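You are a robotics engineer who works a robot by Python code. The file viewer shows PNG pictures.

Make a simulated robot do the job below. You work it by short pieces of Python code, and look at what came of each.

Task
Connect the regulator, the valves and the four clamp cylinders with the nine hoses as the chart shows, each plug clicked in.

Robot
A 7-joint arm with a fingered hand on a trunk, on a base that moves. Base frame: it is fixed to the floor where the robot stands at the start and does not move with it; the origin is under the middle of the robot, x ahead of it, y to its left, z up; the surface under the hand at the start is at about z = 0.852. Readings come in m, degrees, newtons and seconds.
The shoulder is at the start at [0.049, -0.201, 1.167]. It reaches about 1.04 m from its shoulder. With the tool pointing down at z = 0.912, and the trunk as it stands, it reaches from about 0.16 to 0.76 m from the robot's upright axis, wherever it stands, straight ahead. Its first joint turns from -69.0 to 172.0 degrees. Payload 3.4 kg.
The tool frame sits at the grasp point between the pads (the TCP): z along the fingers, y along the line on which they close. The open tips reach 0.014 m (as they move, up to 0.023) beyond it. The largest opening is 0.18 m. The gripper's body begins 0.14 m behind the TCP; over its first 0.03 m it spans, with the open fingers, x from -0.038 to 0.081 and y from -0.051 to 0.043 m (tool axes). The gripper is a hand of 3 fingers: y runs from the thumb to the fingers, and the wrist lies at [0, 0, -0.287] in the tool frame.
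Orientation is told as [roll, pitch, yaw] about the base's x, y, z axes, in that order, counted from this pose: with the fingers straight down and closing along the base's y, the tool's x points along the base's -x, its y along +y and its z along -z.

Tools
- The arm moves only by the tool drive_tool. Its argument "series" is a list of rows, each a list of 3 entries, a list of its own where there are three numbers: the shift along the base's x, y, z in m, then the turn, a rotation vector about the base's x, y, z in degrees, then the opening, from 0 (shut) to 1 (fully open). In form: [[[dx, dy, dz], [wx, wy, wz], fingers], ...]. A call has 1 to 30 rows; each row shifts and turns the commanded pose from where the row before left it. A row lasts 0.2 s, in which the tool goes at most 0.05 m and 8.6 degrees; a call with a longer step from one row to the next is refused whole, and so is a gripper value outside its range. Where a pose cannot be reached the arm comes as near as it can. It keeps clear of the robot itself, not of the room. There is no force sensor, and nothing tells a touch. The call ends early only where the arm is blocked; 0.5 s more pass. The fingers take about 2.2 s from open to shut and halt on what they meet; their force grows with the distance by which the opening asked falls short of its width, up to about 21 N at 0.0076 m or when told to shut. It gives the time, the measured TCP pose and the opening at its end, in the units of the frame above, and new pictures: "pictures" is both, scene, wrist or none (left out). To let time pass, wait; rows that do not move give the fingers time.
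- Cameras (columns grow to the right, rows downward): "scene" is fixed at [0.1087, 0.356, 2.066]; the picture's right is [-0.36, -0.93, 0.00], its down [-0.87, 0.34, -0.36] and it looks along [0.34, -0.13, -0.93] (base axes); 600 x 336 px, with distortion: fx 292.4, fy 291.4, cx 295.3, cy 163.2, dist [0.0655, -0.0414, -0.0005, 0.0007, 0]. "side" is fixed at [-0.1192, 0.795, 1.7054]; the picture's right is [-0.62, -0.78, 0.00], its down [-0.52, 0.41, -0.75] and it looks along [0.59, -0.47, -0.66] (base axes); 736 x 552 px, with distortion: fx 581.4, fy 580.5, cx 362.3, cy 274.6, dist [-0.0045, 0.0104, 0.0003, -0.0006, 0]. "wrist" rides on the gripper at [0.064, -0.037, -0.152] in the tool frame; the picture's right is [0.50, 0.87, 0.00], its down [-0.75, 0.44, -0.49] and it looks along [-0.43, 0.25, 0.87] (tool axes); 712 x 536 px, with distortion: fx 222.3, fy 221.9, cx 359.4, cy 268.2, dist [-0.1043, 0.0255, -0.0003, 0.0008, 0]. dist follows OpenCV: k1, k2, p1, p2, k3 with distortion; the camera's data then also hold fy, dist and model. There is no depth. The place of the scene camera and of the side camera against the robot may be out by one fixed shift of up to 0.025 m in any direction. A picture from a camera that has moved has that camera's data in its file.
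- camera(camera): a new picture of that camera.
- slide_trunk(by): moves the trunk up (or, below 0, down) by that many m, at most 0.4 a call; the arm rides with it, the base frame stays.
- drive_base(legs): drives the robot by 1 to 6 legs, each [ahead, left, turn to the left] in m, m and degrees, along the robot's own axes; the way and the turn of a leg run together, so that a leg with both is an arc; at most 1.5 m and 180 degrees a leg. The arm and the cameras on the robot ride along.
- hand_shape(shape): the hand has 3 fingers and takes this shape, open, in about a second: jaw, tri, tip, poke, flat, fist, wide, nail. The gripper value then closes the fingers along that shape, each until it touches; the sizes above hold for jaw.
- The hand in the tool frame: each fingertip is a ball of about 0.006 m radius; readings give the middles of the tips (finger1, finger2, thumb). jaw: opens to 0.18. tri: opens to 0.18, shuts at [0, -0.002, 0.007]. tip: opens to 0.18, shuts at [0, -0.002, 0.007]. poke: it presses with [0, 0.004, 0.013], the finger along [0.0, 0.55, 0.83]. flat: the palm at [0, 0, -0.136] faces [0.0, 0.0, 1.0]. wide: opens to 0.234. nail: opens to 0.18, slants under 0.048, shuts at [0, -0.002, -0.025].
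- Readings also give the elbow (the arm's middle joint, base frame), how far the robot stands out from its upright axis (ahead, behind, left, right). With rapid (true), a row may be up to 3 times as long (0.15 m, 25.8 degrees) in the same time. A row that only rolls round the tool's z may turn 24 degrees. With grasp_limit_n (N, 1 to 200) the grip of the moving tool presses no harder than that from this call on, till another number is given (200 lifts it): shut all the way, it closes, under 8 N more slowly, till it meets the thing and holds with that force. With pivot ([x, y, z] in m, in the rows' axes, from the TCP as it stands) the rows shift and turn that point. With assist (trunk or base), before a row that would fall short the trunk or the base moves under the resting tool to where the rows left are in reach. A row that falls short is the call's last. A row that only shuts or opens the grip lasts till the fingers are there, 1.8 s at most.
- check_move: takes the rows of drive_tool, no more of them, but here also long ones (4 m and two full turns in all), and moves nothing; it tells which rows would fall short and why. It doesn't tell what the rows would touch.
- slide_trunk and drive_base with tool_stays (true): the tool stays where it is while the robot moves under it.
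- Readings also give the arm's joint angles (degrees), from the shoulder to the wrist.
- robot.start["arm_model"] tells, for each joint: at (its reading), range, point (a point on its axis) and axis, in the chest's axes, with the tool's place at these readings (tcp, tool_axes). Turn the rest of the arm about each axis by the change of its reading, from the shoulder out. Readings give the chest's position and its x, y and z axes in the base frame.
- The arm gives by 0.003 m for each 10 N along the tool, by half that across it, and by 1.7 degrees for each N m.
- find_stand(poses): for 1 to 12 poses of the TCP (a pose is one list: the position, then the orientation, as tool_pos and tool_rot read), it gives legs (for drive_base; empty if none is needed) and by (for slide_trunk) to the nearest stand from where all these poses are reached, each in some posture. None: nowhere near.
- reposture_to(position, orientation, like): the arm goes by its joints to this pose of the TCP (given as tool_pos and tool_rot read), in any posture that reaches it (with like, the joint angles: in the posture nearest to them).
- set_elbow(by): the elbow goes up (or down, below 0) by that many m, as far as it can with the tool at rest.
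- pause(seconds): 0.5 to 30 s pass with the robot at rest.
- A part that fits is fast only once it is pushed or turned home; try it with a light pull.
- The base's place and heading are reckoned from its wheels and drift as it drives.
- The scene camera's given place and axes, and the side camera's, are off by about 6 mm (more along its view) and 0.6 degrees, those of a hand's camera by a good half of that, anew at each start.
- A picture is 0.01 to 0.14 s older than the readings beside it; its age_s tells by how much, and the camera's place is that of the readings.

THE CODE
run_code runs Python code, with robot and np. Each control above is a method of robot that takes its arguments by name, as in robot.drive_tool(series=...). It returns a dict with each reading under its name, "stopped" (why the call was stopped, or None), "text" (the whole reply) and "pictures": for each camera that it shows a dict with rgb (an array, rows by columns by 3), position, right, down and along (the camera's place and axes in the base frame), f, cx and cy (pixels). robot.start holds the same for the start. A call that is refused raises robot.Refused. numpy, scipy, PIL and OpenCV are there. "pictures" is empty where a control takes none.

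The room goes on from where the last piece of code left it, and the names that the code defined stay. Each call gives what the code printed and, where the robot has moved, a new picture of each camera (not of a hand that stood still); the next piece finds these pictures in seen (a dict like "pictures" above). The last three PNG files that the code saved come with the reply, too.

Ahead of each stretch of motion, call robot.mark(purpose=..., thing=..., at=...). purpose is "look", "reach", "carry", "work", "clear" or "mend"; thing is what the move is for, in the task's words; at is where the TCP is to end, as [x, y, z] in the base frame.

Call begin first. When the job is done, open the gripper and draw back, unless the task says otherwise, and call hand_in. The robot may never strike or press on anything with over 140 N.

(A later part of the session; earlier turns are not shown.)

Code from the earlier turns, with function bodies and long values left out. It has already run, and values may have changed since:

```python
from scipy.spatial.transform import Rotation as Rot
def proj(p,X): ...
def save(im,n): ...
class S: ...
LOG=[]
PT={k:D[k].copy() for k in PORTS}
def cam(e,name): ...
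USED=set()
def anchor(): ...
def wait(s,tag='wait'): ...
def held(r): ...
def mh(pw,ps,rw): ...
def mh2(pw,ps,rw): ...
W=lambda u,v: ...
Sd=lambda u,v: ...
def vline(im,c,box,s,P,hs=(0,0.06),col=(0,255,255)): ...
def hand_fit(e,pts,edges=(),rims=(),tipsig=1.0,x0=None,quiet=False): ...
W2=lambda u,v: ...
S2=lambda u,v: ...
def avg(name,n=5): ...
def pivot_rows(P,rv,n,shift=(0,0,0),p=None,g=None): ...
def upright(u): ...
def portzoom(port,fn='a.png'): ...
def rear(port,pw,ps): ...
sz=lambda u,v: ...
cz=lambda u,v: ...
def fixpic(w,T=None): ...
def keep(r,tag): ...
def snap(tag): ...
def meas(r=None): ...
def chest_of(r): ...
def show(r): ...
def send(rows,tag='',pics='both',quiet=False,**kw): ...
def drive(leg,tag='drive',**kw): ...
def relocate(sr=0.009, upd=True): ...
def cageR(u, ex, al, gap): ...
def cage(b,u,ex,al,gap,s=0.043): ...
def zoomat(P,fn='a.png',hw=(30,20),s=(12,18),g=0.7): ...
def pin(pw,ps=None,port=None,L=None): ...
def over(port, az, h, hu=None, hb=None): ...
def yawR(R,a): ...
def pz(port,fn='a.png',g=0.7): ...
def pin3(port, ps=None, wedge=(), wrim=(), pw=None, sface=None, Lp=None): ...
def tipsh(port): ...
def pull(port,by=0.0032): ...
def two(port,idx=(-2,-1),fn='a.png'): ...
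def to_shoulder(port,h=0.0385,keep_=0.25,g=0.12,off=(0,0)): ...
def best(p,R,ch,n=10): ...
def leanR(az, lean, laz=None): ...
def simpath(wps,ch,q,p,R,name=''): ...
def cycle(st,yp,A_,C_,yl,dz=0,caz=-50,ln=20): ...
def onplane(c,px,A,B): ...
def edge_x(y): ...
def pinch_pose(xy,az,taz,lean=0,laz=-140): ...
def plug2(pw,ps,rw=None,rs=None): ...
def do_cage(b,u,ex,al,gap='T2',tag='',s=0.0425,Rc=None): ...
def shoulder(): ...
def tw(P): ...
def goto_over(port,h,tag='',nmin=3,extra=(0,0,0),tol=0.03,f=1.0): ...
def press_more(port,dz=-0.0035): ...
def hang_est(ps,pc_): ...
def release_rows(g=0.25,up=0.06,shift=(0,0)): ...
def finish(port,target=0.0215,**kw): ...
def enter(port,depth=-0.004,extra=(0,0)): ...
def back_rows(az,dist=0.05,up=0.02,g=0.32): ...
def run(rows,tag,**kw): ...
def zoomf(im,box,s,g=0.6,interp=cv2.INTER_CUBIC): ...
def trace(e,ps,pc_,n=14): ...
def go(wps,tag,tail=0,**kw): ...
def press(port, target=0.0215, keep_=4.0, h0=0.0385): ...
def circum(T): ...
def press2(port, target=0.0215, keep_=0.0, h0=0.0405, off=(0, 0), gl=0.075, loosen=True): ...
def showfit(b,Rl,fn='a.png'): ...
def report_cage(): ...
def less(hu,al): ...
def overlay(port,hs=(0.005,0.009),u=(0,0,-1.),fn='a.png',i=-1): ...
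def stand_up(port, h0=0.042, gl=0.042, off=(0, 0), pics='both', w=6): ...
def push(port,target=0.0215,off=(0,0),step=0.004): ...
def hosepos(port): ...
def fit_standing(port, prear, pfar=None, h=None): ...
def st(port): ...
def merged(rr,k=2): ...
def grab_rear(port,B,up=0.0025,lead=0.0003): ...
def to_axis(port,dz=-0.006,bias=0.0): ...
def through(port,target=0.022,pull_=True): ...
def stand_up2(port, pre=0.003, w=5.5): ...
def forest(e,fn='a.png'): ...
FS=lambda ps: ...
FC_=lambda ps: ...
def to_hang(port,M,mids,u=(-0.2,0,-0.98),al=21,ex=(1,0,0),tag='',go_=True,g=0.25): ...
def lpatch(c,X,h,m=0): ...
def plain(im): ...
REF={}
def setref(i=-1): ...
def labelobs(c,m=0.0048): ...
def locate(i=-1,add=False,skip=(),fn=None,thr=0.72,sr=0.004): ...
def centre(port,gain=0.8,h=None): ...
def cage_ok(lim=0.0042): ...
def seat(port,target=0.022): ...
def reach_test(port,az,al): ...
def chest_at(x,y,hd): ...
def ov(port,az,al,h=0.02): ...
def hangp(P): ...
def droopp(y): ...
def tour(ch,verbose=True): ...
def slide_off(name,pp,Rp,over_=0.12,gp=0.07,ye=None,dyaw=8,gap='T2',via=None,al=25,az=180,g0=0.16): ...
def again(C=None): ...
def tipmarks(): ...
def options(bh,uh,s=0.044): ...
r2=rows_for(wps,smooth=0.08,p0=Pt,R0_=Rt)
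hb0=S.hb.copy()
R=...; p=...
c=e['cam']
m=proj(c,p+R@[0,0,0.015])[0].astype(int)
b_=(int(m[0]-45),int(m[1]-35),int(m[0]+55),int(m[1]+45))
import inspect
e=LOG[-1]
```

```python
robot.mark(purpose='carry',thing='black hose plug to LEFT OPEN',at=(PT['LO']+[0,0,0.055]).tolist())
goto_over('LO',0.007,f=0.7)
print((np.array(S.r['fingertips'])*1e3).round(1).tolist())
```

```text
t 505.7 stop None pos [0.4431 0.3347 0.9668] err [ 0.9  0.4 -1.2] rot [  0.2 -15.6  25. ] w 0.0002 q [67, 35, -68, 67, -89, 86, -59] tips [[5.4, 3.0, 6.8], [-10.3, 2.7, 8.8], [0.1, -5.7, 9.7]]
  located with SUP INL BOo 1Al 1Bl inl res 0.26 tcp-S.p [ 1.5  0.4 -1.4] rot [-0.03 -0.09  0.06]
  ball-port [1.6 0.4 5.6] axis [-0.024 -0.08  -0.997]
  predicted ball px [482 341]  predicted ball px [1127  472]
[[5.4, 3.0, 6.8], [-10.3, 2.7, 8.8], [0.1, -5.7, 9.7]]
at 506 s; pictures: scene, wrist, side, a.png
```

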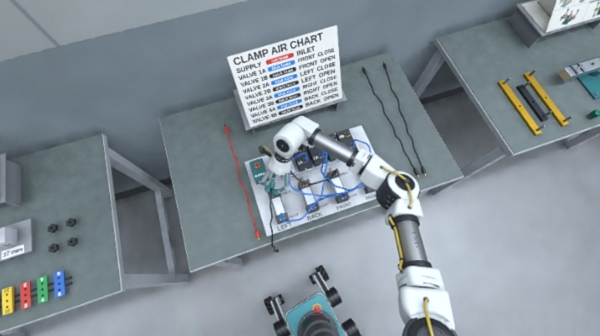

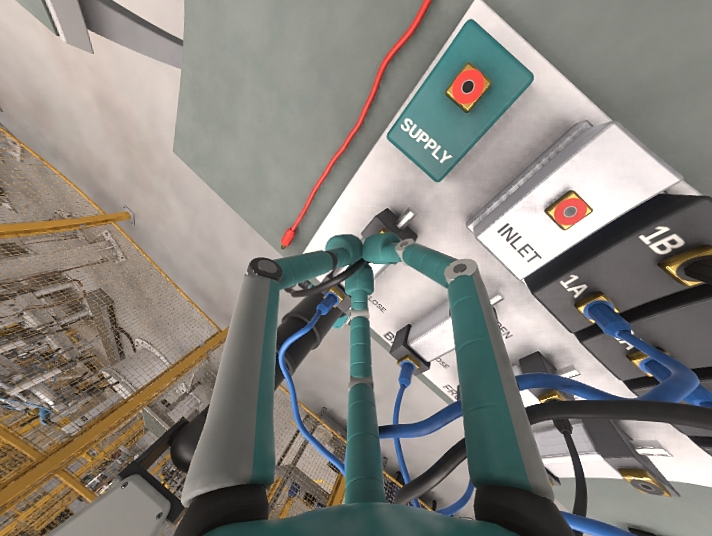

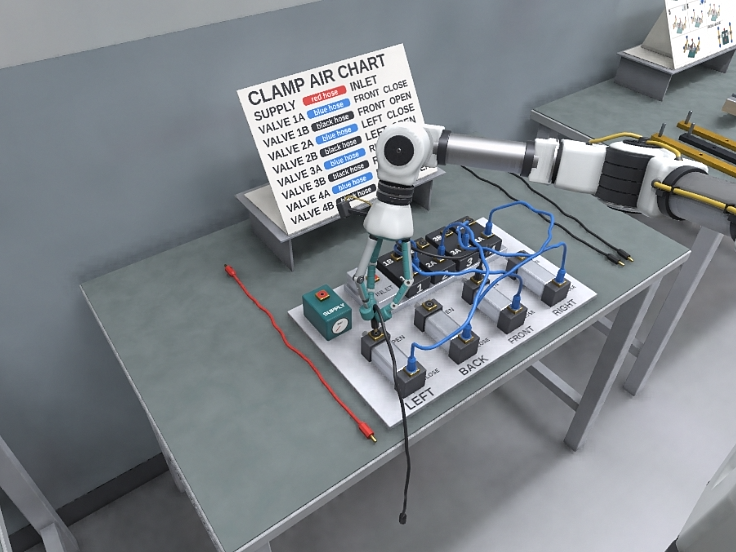

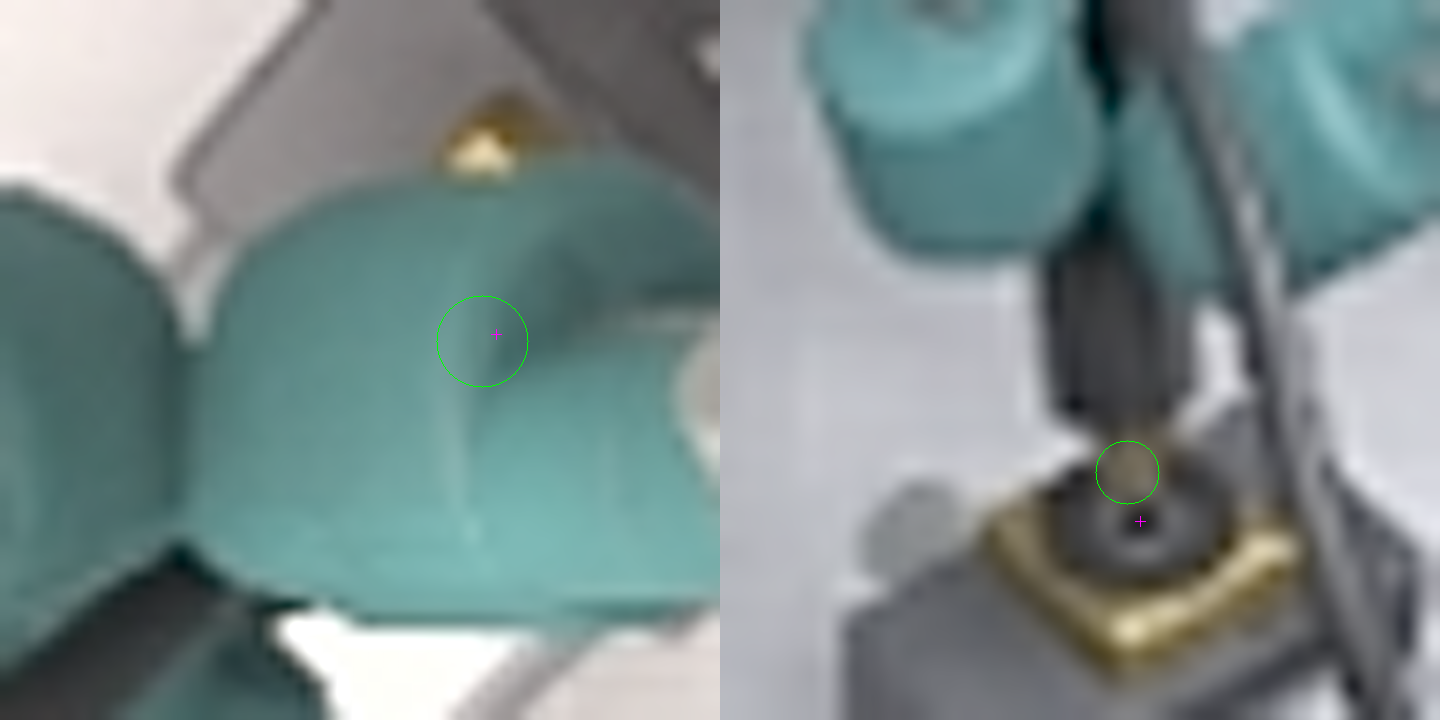

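```python
pin3('LO',ps=(1127,469),Lp=0.0475)
p,R=LOG[-1]['tcp']; d=p+R@S.hb-PT['LO']
if np.hypot(*d[:2])>0.0016: centre('LO',h=0.004); pz('LO')
```

```text
hb [ 3.5 21.4 50.5] L 47.5 alpha 25.7 axis [-0.019 -0.084 -0.996] ball-port [1.8 0.2 5.7] sd [1.21 1.03 1.19] res [0.0, -0.0, 0.0, -0.0, 0.0]
  located with SUP INL BOo 1Al 1Bl inl res 0.28 tcp-S.p [ 1.5 -0.4 -1.6] rot [-0.08 -0.14  0.07]
  ball-port [ 0.4 -0.8  3.7]
  predicted ball px [486 340]  predicted ball px [1125  467]
at 511 s; pictures: scene, wrist, side, a.png
```

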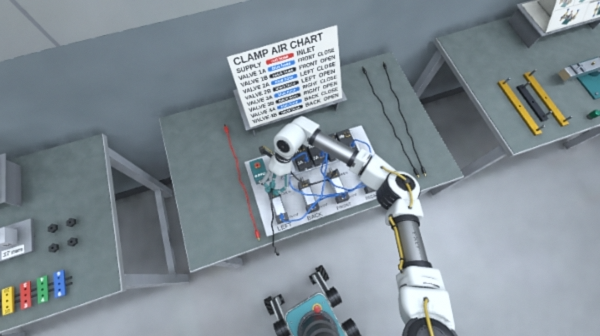

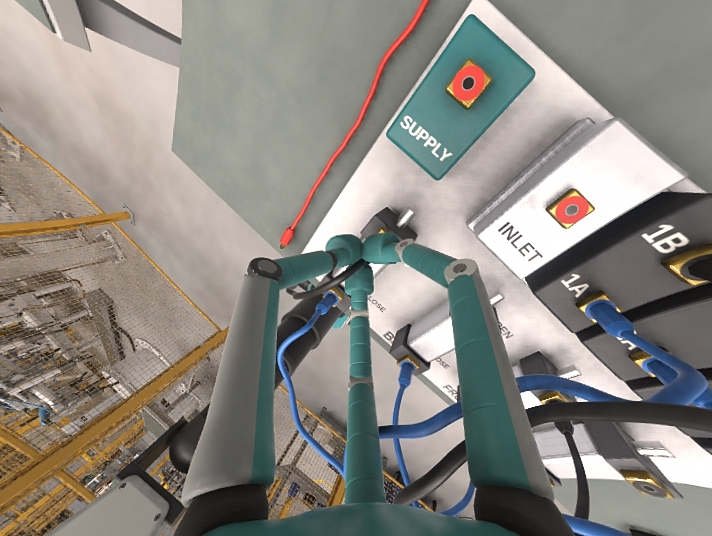

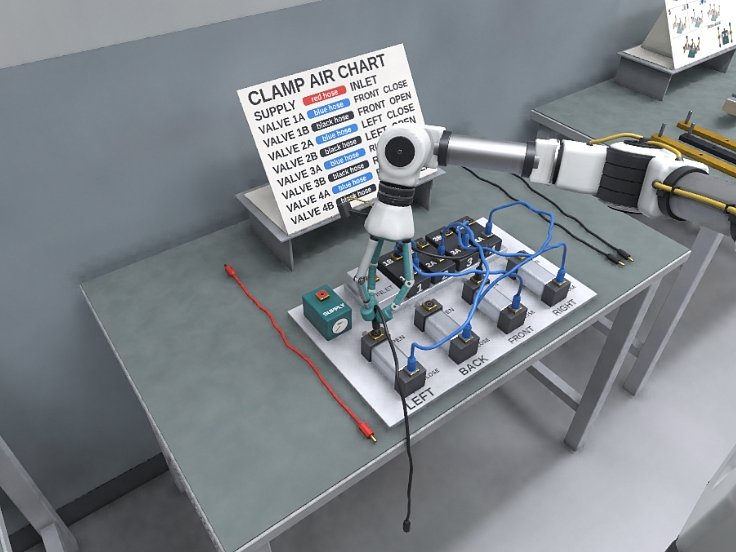

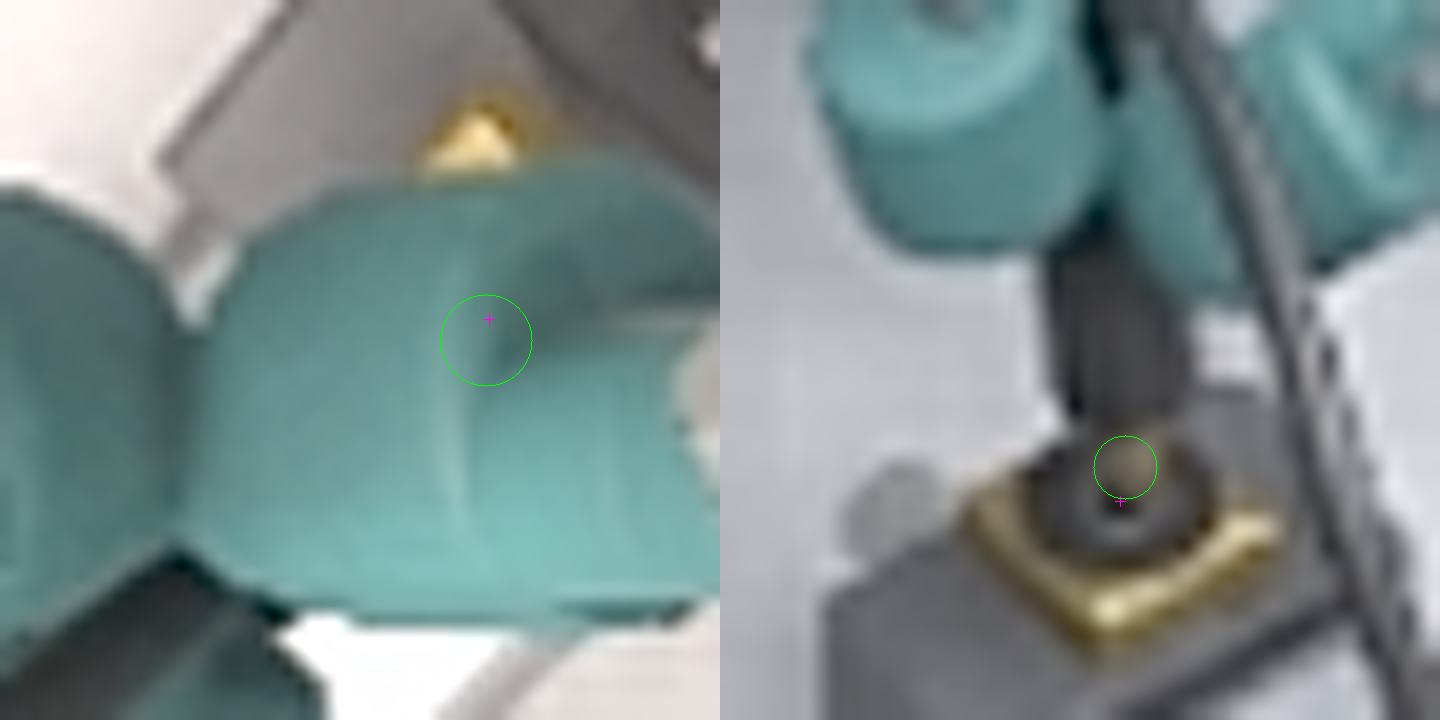

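```python
robot.mark(purpose='work',thing='press black plug into LEFT OPEN',at=(PT['LO']+[0,0,0.038]).tolist())
enter('LO',depth=-0.007); print((np.array(S.r['fingertips'])*1e3).round(1).tolist()); pz('LO')
```

```text
located with SUP INL BOo 1Al 1Bl inl res 0.36 tcp-S.p [-0.1 -0.4  2.7] rot [ 0.12 -0.08  0.01]
  entered: ball-port [ 0.  -0.3 -4.3] give 2.7
  predicted ball px [486 340]  predicted ball px [1122  472]
[[4.4, 2.3, 7.2], [-9.3, 2.3, 8.7], [0.1, -5.7, 9.7]]
  predicted ball px [486 340]  predicted ball px [1122  472]
at 513 s; pictures: scene, wrist, side, b.png, a.png
```

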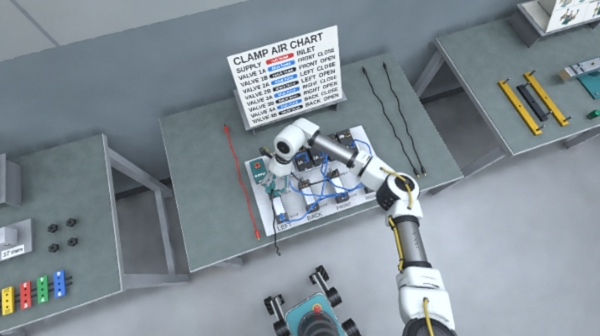

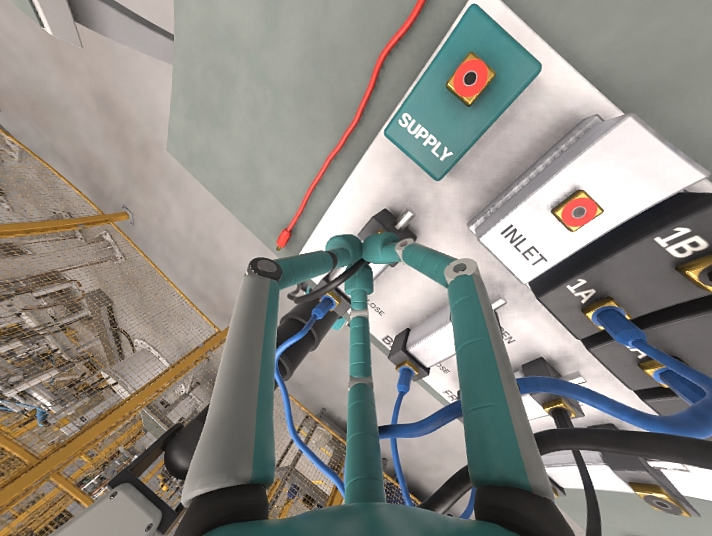

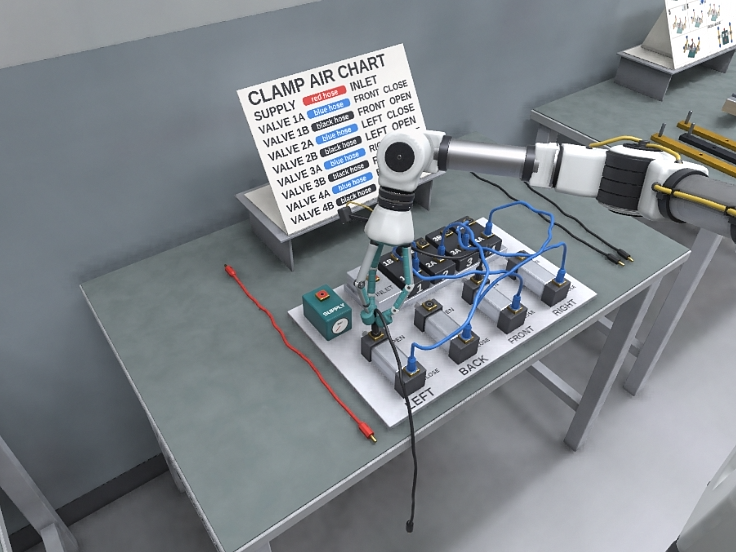

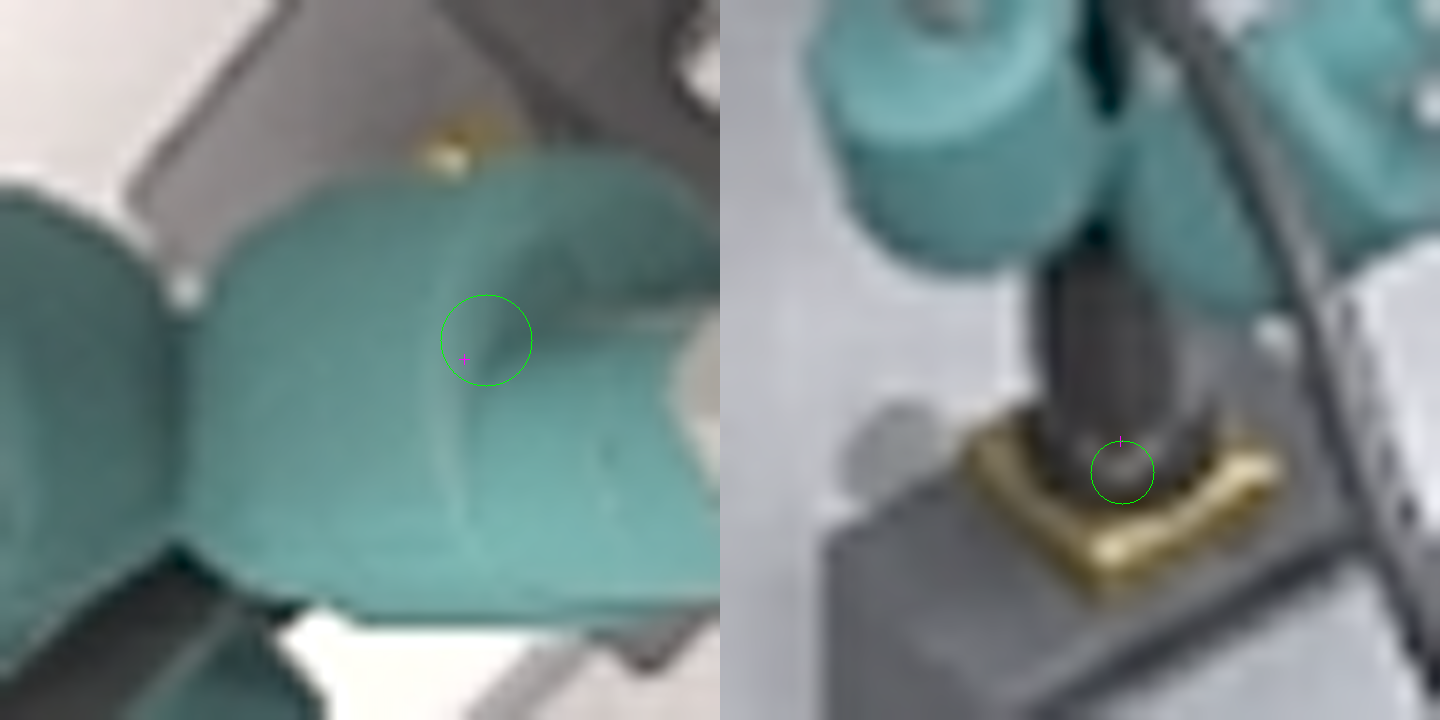

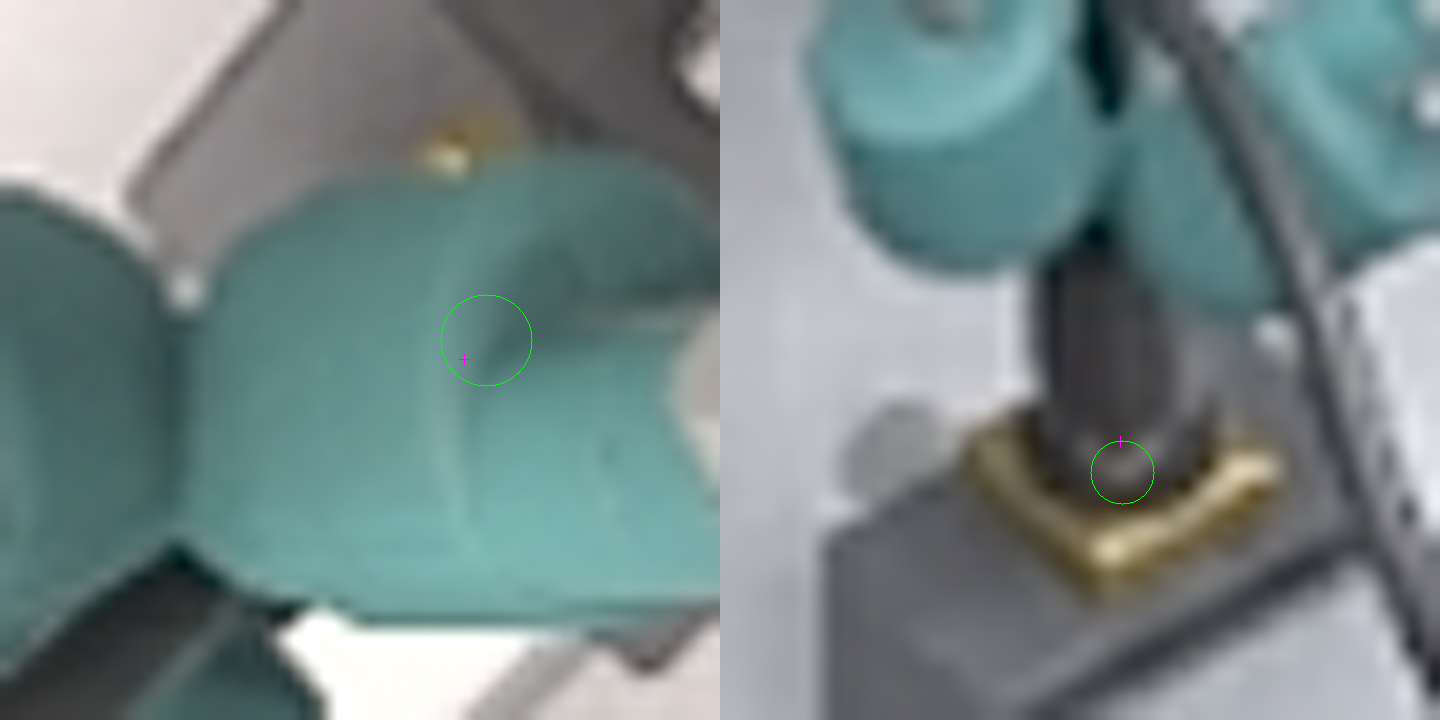

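```python
seat('LO')
```

```text
located with SUP INL 1Al 1Bl 2Bl inl res 0.36 tcp-S.p [-0.   0.1  0.6] rot [ 0.31  0.24 -0.04]
  hose [ 0.2 -0.1 39.9] tips [ 2.3  1.4 41.2] give 0.6 [[5.0, 3.1, 6.9], [-9.5, 3.2, 8.5], [0.1, -5.7, 9.7]] circ [-2.3  1.4] 7.5
  located with SUP INL 2B 1Al 1Bl 2Bl inl res 0.65 tcp-S.p [0.  1.  5.5] rot [ 0.42  0.12 -0.05]
  hose [ 0.1  1.1 37.5] tips [ 2.2  2.4 38.1] give 5.5 [[5.0, 3.1, 6.9], [-9.5, 3.2, 8.5], [0.2, -6.0, 7.3]] circ [-2.3  1.1] 7.5
  located with SUP INL 1Al 1Bl 2Bl inl res 0.45 tcp-S.p [-0.1  1.4 11.3] rot [ 0.56  0.08 -0.  ]
  hose [-0.1  0.8 32.7] tips [ 2.1  2.1 33.3] give 11.3 [[5.0, 3.1, 6.9], [-9.5, 3.2, 8.5], [0.2, -6.0, 7.3]] circ [-2.3  1.1] 7.5
  located with SUP INL 2B 1Al 1Bl 2Bl inl res 0.48 tcp-S.p [-0.2  0.8 -3.1] rot [ 0.28  0.25 -0.06]
  pulled: tips [ 1.9  1.4 35.7] give -3.1 mm
[[5.0, 3.1, 6.9], [-9.5, 3.2, 8.5], [0.2, -6.0, 7.3]]
at 522 s; pictures: scene, wrist, side, b.png, a.png
```

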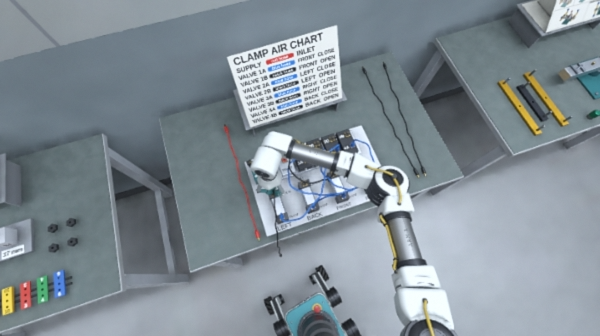

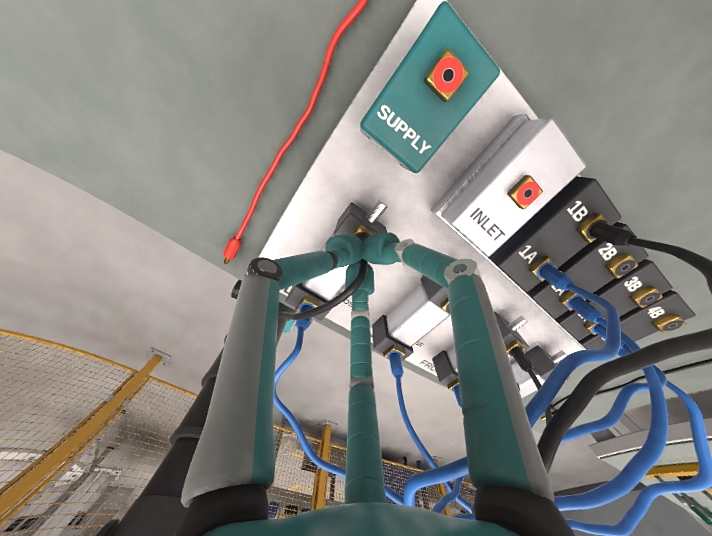

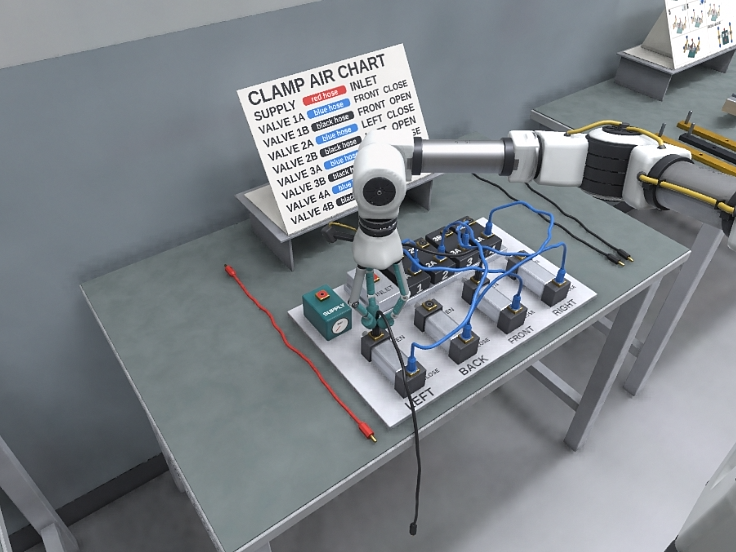

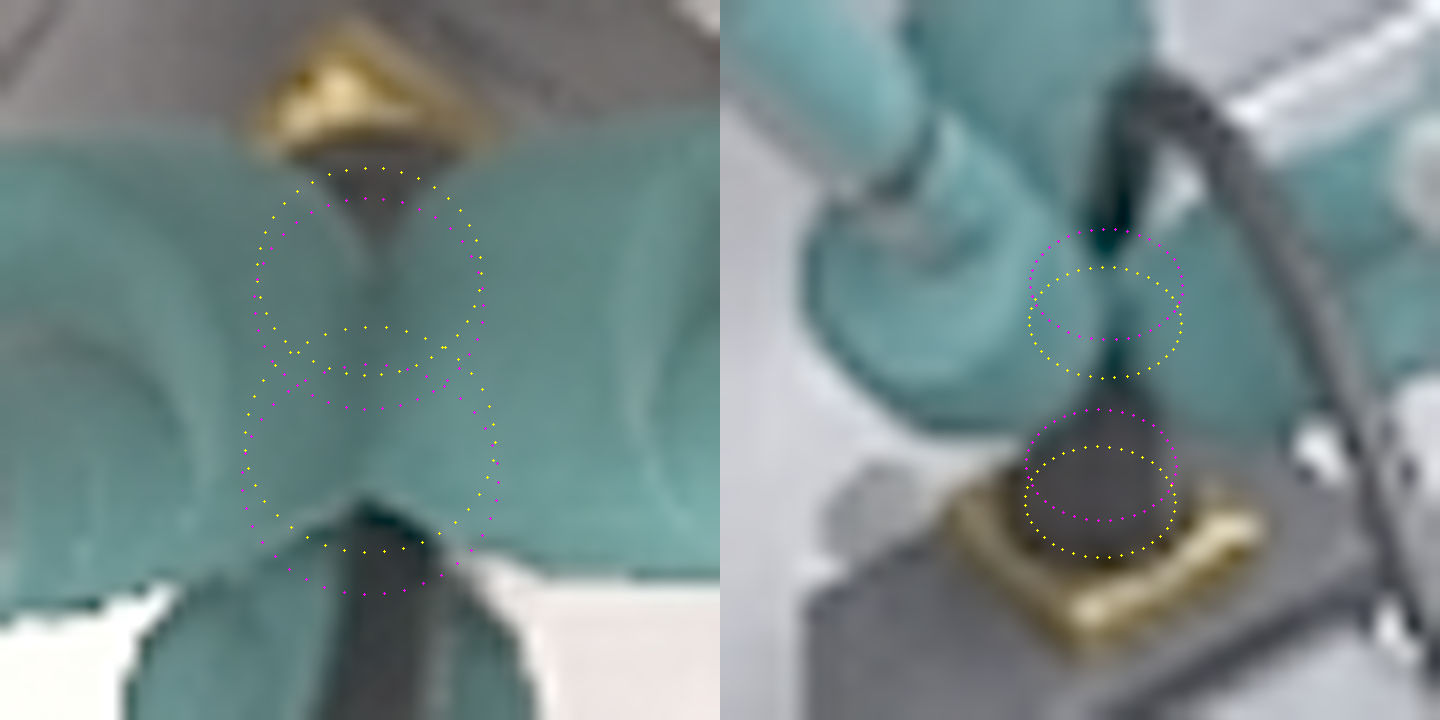

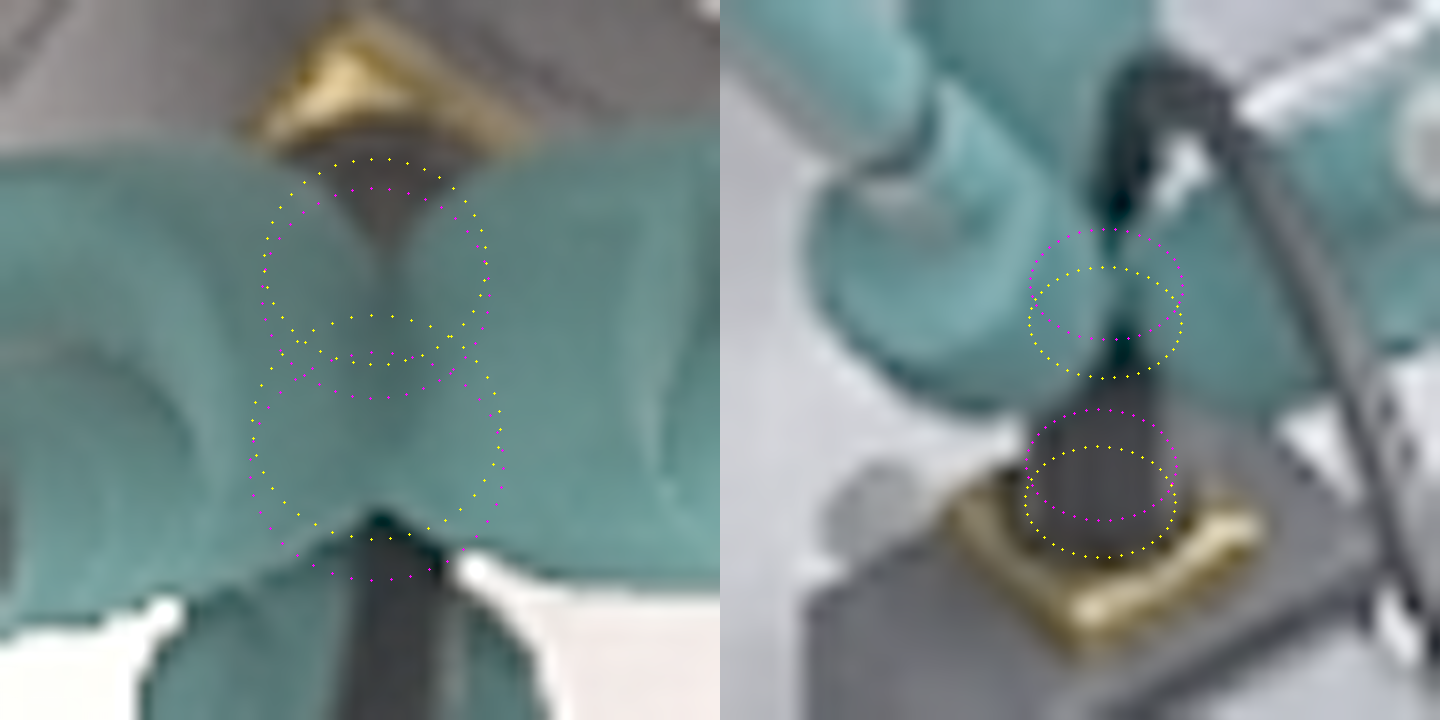

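```python
USED.add('LO'); anchor()
e=snap('after LO'); e['cam']=LOG[-2]['cam']; e['tcp']=LOG[-2]['tcp']
a=zoomf(e['pics']['side']['rgb'],(393,502,433,542),18,0.8); b=zoomf(e['pics']['scene']['rgb'],(259,232,299,272),18,0.8); save(np.hstack([a,b]),'a.png')
```

```text
at 522 s; pictures: a.png
```

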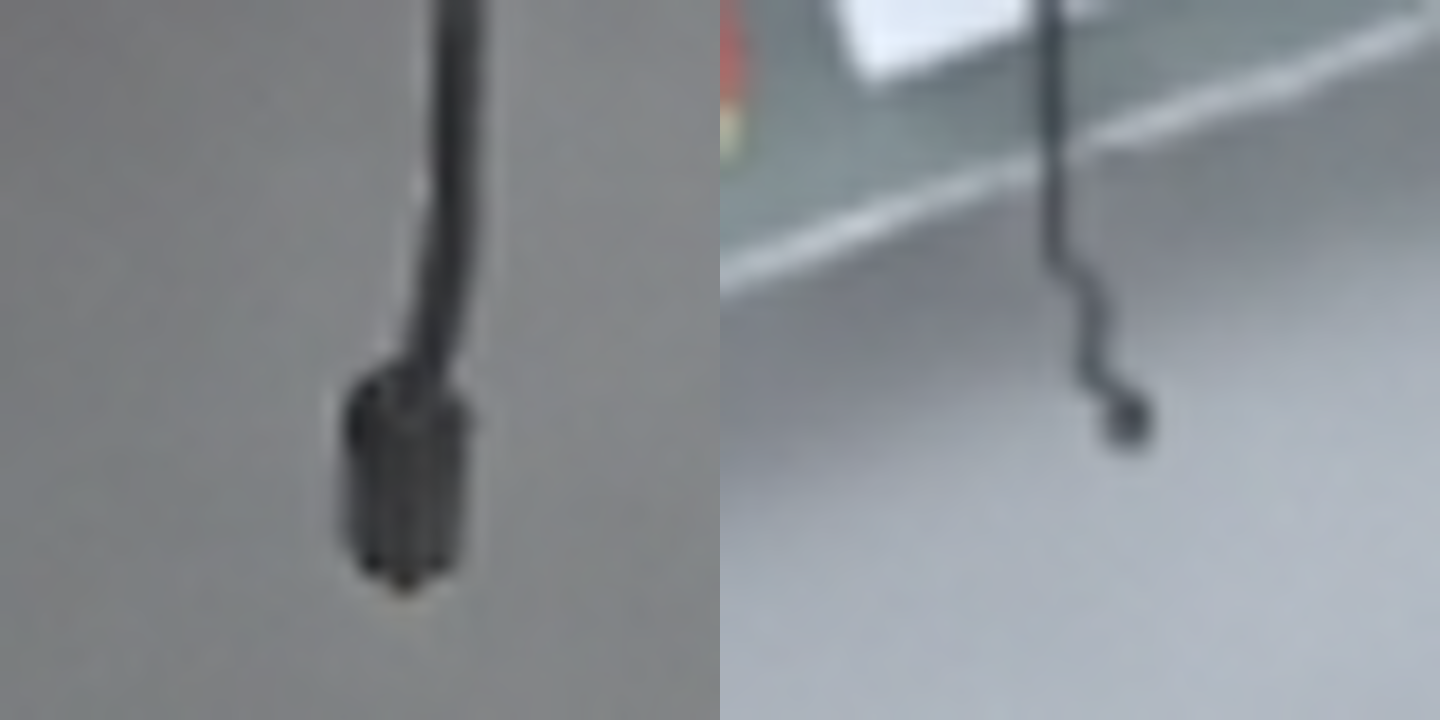

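```python
M=hang_est((415.0,527.6),(281.2,254.7))
to_hang('LO',M,[((0.33,0.385,1.075),0.4),((0.15,0.385,0.96),0.85)],u=(-0.06,0,-1),tag='K2',go_=False)
print(edge_x(M[1]), shoulder())
```

```text
hanging plug middle [0.2276 0.3934 0.5585] [[0.1, 0.0], [-0.0, -0.0]]
  least clearance 27.4 mm ('pLO', 24) row 0 of 32
sim n 32 q [  44.   21. -100.   88. -156.   67.  156.] worst 0.0001 margin 8 elbow [0.15 0.08 1.07]
32 every row is in reach
fingertips at the last pose, as now be
0.2633167386137002 [-0.1142  0.1606  1.3445]
at 522 s; pictures: scene, wrist, side
```

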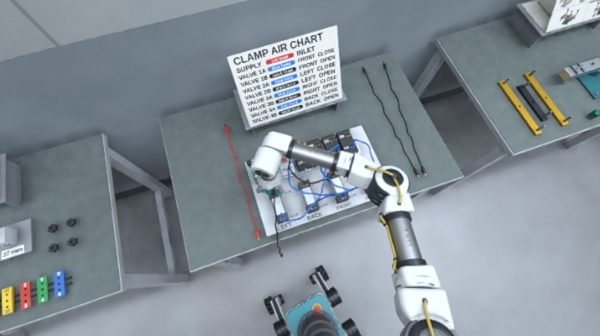

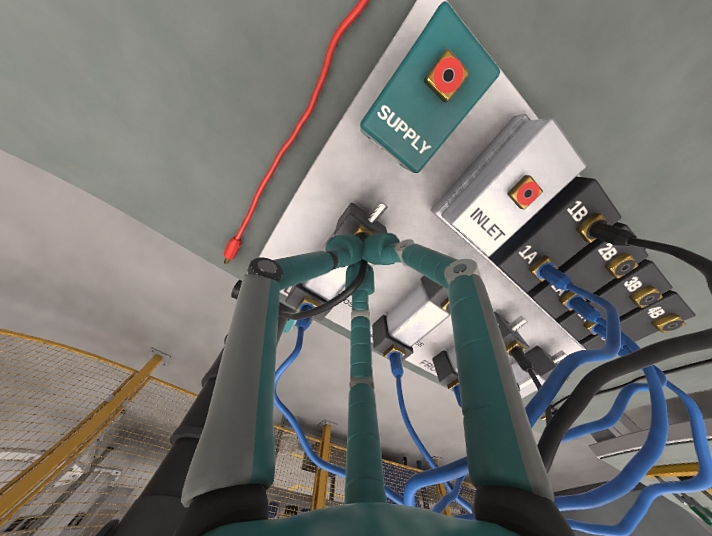

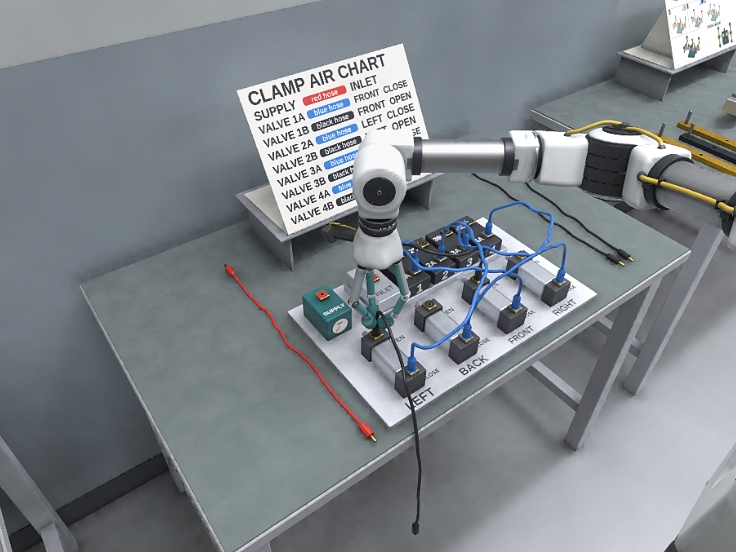

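```python
to_hang('LO',M,[((0.33,0.385,1.075),0.4),((0.15,0.385,0.96),0.85)],u=(-0.06,0,-1),tag='K2'); S.C0=M; tipmarks()
```

```text
least clearance 27.4 mm ('pLO', 24) row 0 of 32
sim n 32 q [  44.   21. -100.   88. -156.   67.  156.] worst 0.0001 margin 8 elbow [0.15 0.08 1.07]
32 every row is in reach
fingertips at the last pose, as now be
t 530.3 stop None pos [0.2037 0.3928 0.6187] err [ 1.2 -0.6  4.6] rot [-7.   7.4 27.4] w 0.0356 q [36, 23, -89, 90, -160, 70, 148] tips [[20.7, 12.4, 7.3], [-21.9, 13.0, 7.5], [-0.1, -23.7, 7.4]]
  tips in side zoom [[1300.0, 447.0], [1052.0, 328.0], [1252.0, 169.0]] r 38
at 530 s; pictures: scene, wrist, side, a.png
```

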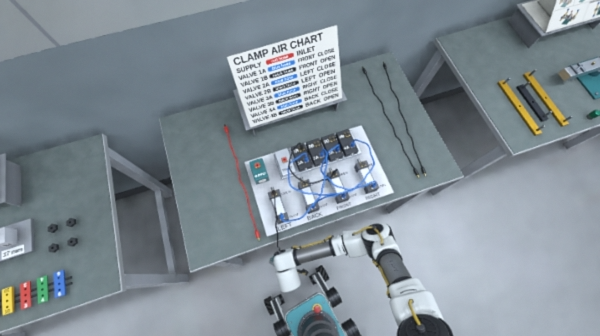

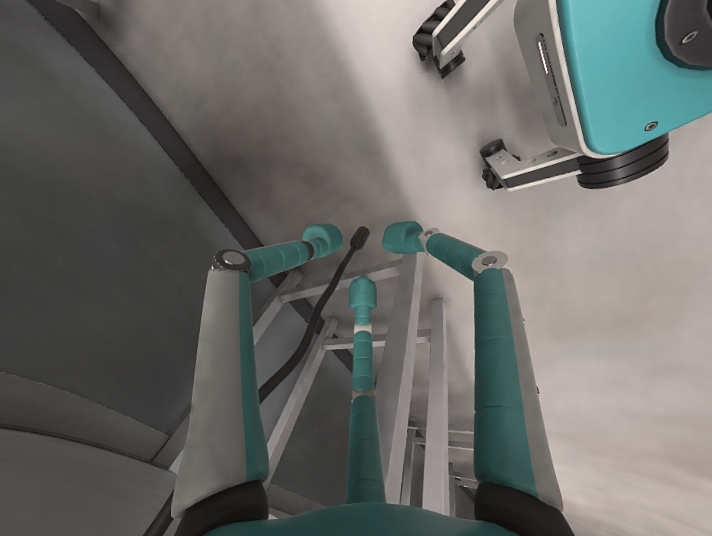

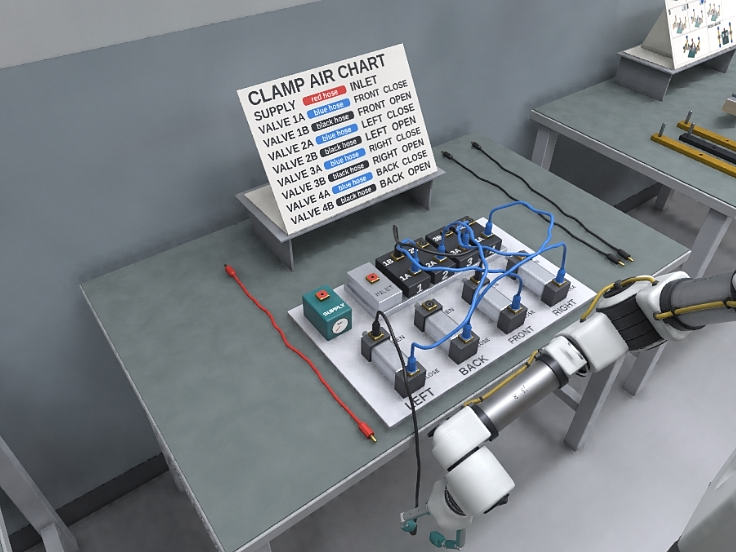

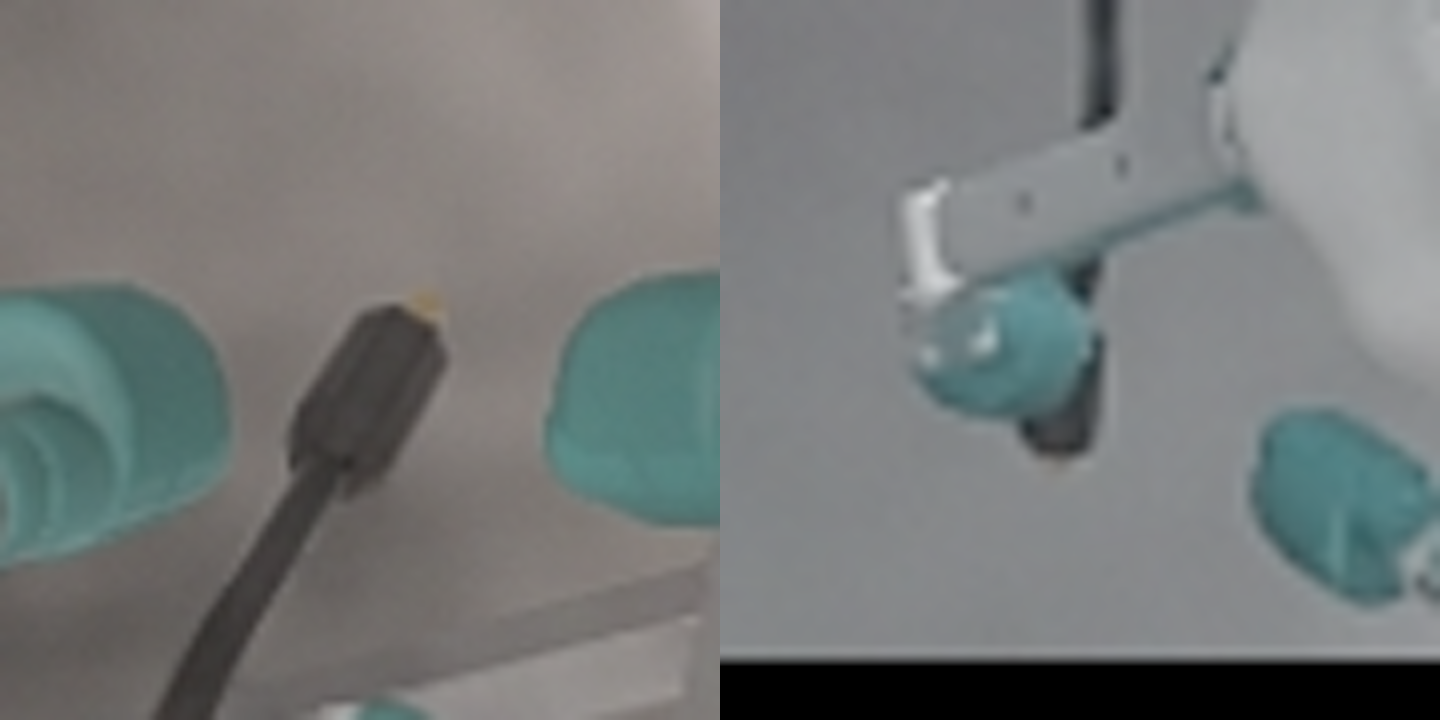

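```python
print(S.r['tool_rot']); print(LOG[-1]['tcp'][1].round(3)); print(S.R.round(3))
again(M); tipmarks()
```

```text
[-8.9, -15.4, 31.4]
[[-0.824 -0.477  0.304]
 [-0.5    0.866  0.005]
 [-0.266 -0.147 -0.953]]
[[-0.826 -0.477  0.302]
 [-0.5    0.866 -0.   ]
 [-0.261 -0.151 -0.953]]
  tips in side zoom [[1300.0, 447.0], [1052.0, 328.0], [1252.0, 169.0]] r 38
at 530 s; pictures: a.png
```

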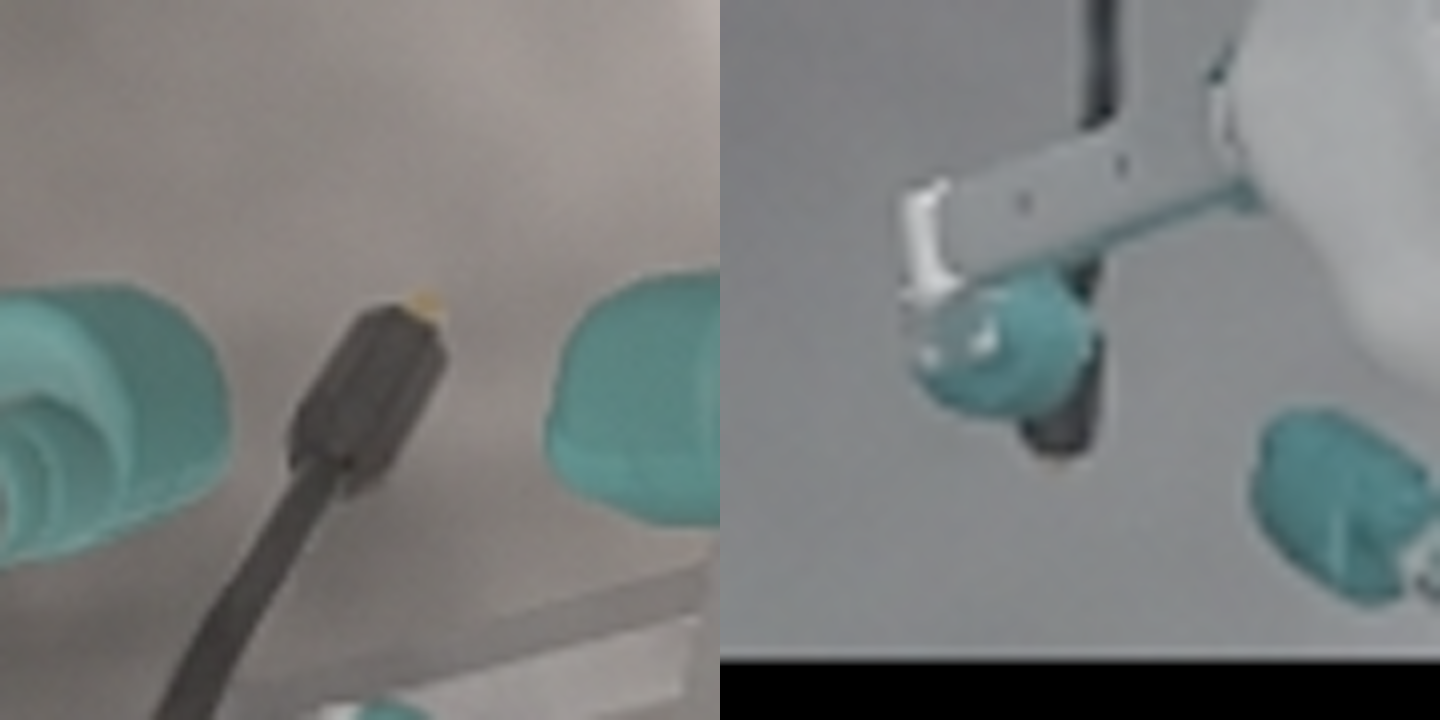

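```python
R0=np.diag([-1.,1,-1])
def toolR(rpy): return Rot.from_euler('xyz',rpy,degrees=True).as_matrix()@np.diag([-1.,1,-1])
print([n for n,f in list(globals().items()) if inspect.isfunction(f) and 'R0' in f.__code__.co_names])
show(S.r)
S.az0,S.pit0=180,82
bh,uh=plug2((425,306),(1057,456),rw=(333,464)); options(bh,uh)
```

```text
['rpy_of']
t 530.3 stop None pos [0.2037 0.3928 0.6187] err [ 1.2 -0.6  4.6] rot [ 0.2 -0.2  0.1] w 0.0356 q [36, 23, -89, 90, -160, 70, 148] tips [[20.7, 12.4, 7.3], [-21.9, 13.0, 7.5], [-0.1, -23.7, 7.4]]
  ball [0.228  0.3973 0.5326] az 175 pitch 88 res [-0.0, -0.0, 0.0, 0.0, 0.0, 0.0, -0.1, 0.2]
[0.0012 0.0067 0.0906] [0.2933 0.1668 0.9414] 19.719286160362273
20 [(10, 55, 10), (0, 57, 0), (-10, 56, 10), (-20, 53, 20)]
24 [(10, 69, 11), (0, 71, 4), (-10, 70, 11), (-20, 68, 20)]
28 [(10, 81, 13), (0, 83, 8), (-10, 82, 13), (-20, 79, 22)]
at 530 s; pictures: none, as the robot has not moved
```

```python
do_cage(bh,uh,[1,0,0],20,Rc=S.R.copy(),s=0.0435,tag='K2b'); report_cage(); pz(None)
```

```text
least clearance 55.5 mm ('table', 75) row 4 of 7
t 534.0 stop None pos [0.2224 0.4006 0.5811] err [-5.   3.3 -1.7] rot [ 0.2 -0.2  0.1] w 0.0061 q [36, 19, -89, 79, -160, 64, 146] tips [[4.3, 3.5, 6.4], [-4.8, 5.0, 7.1], [-0.2, -11.0, 7.1]]
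  rho [ 6.3  7.4 10.2]
  tips [[4.3, 3.5, 6.4], [-4.8, 5.0, 7.1], [-0.2, -11.0, 7.1]] circ [-1.4 -2.7] 8.4
  predicted ball px [415 280]  predicted ball px [1088  436]
at 534 s; pictures: scene, wrist, side, a.png
```

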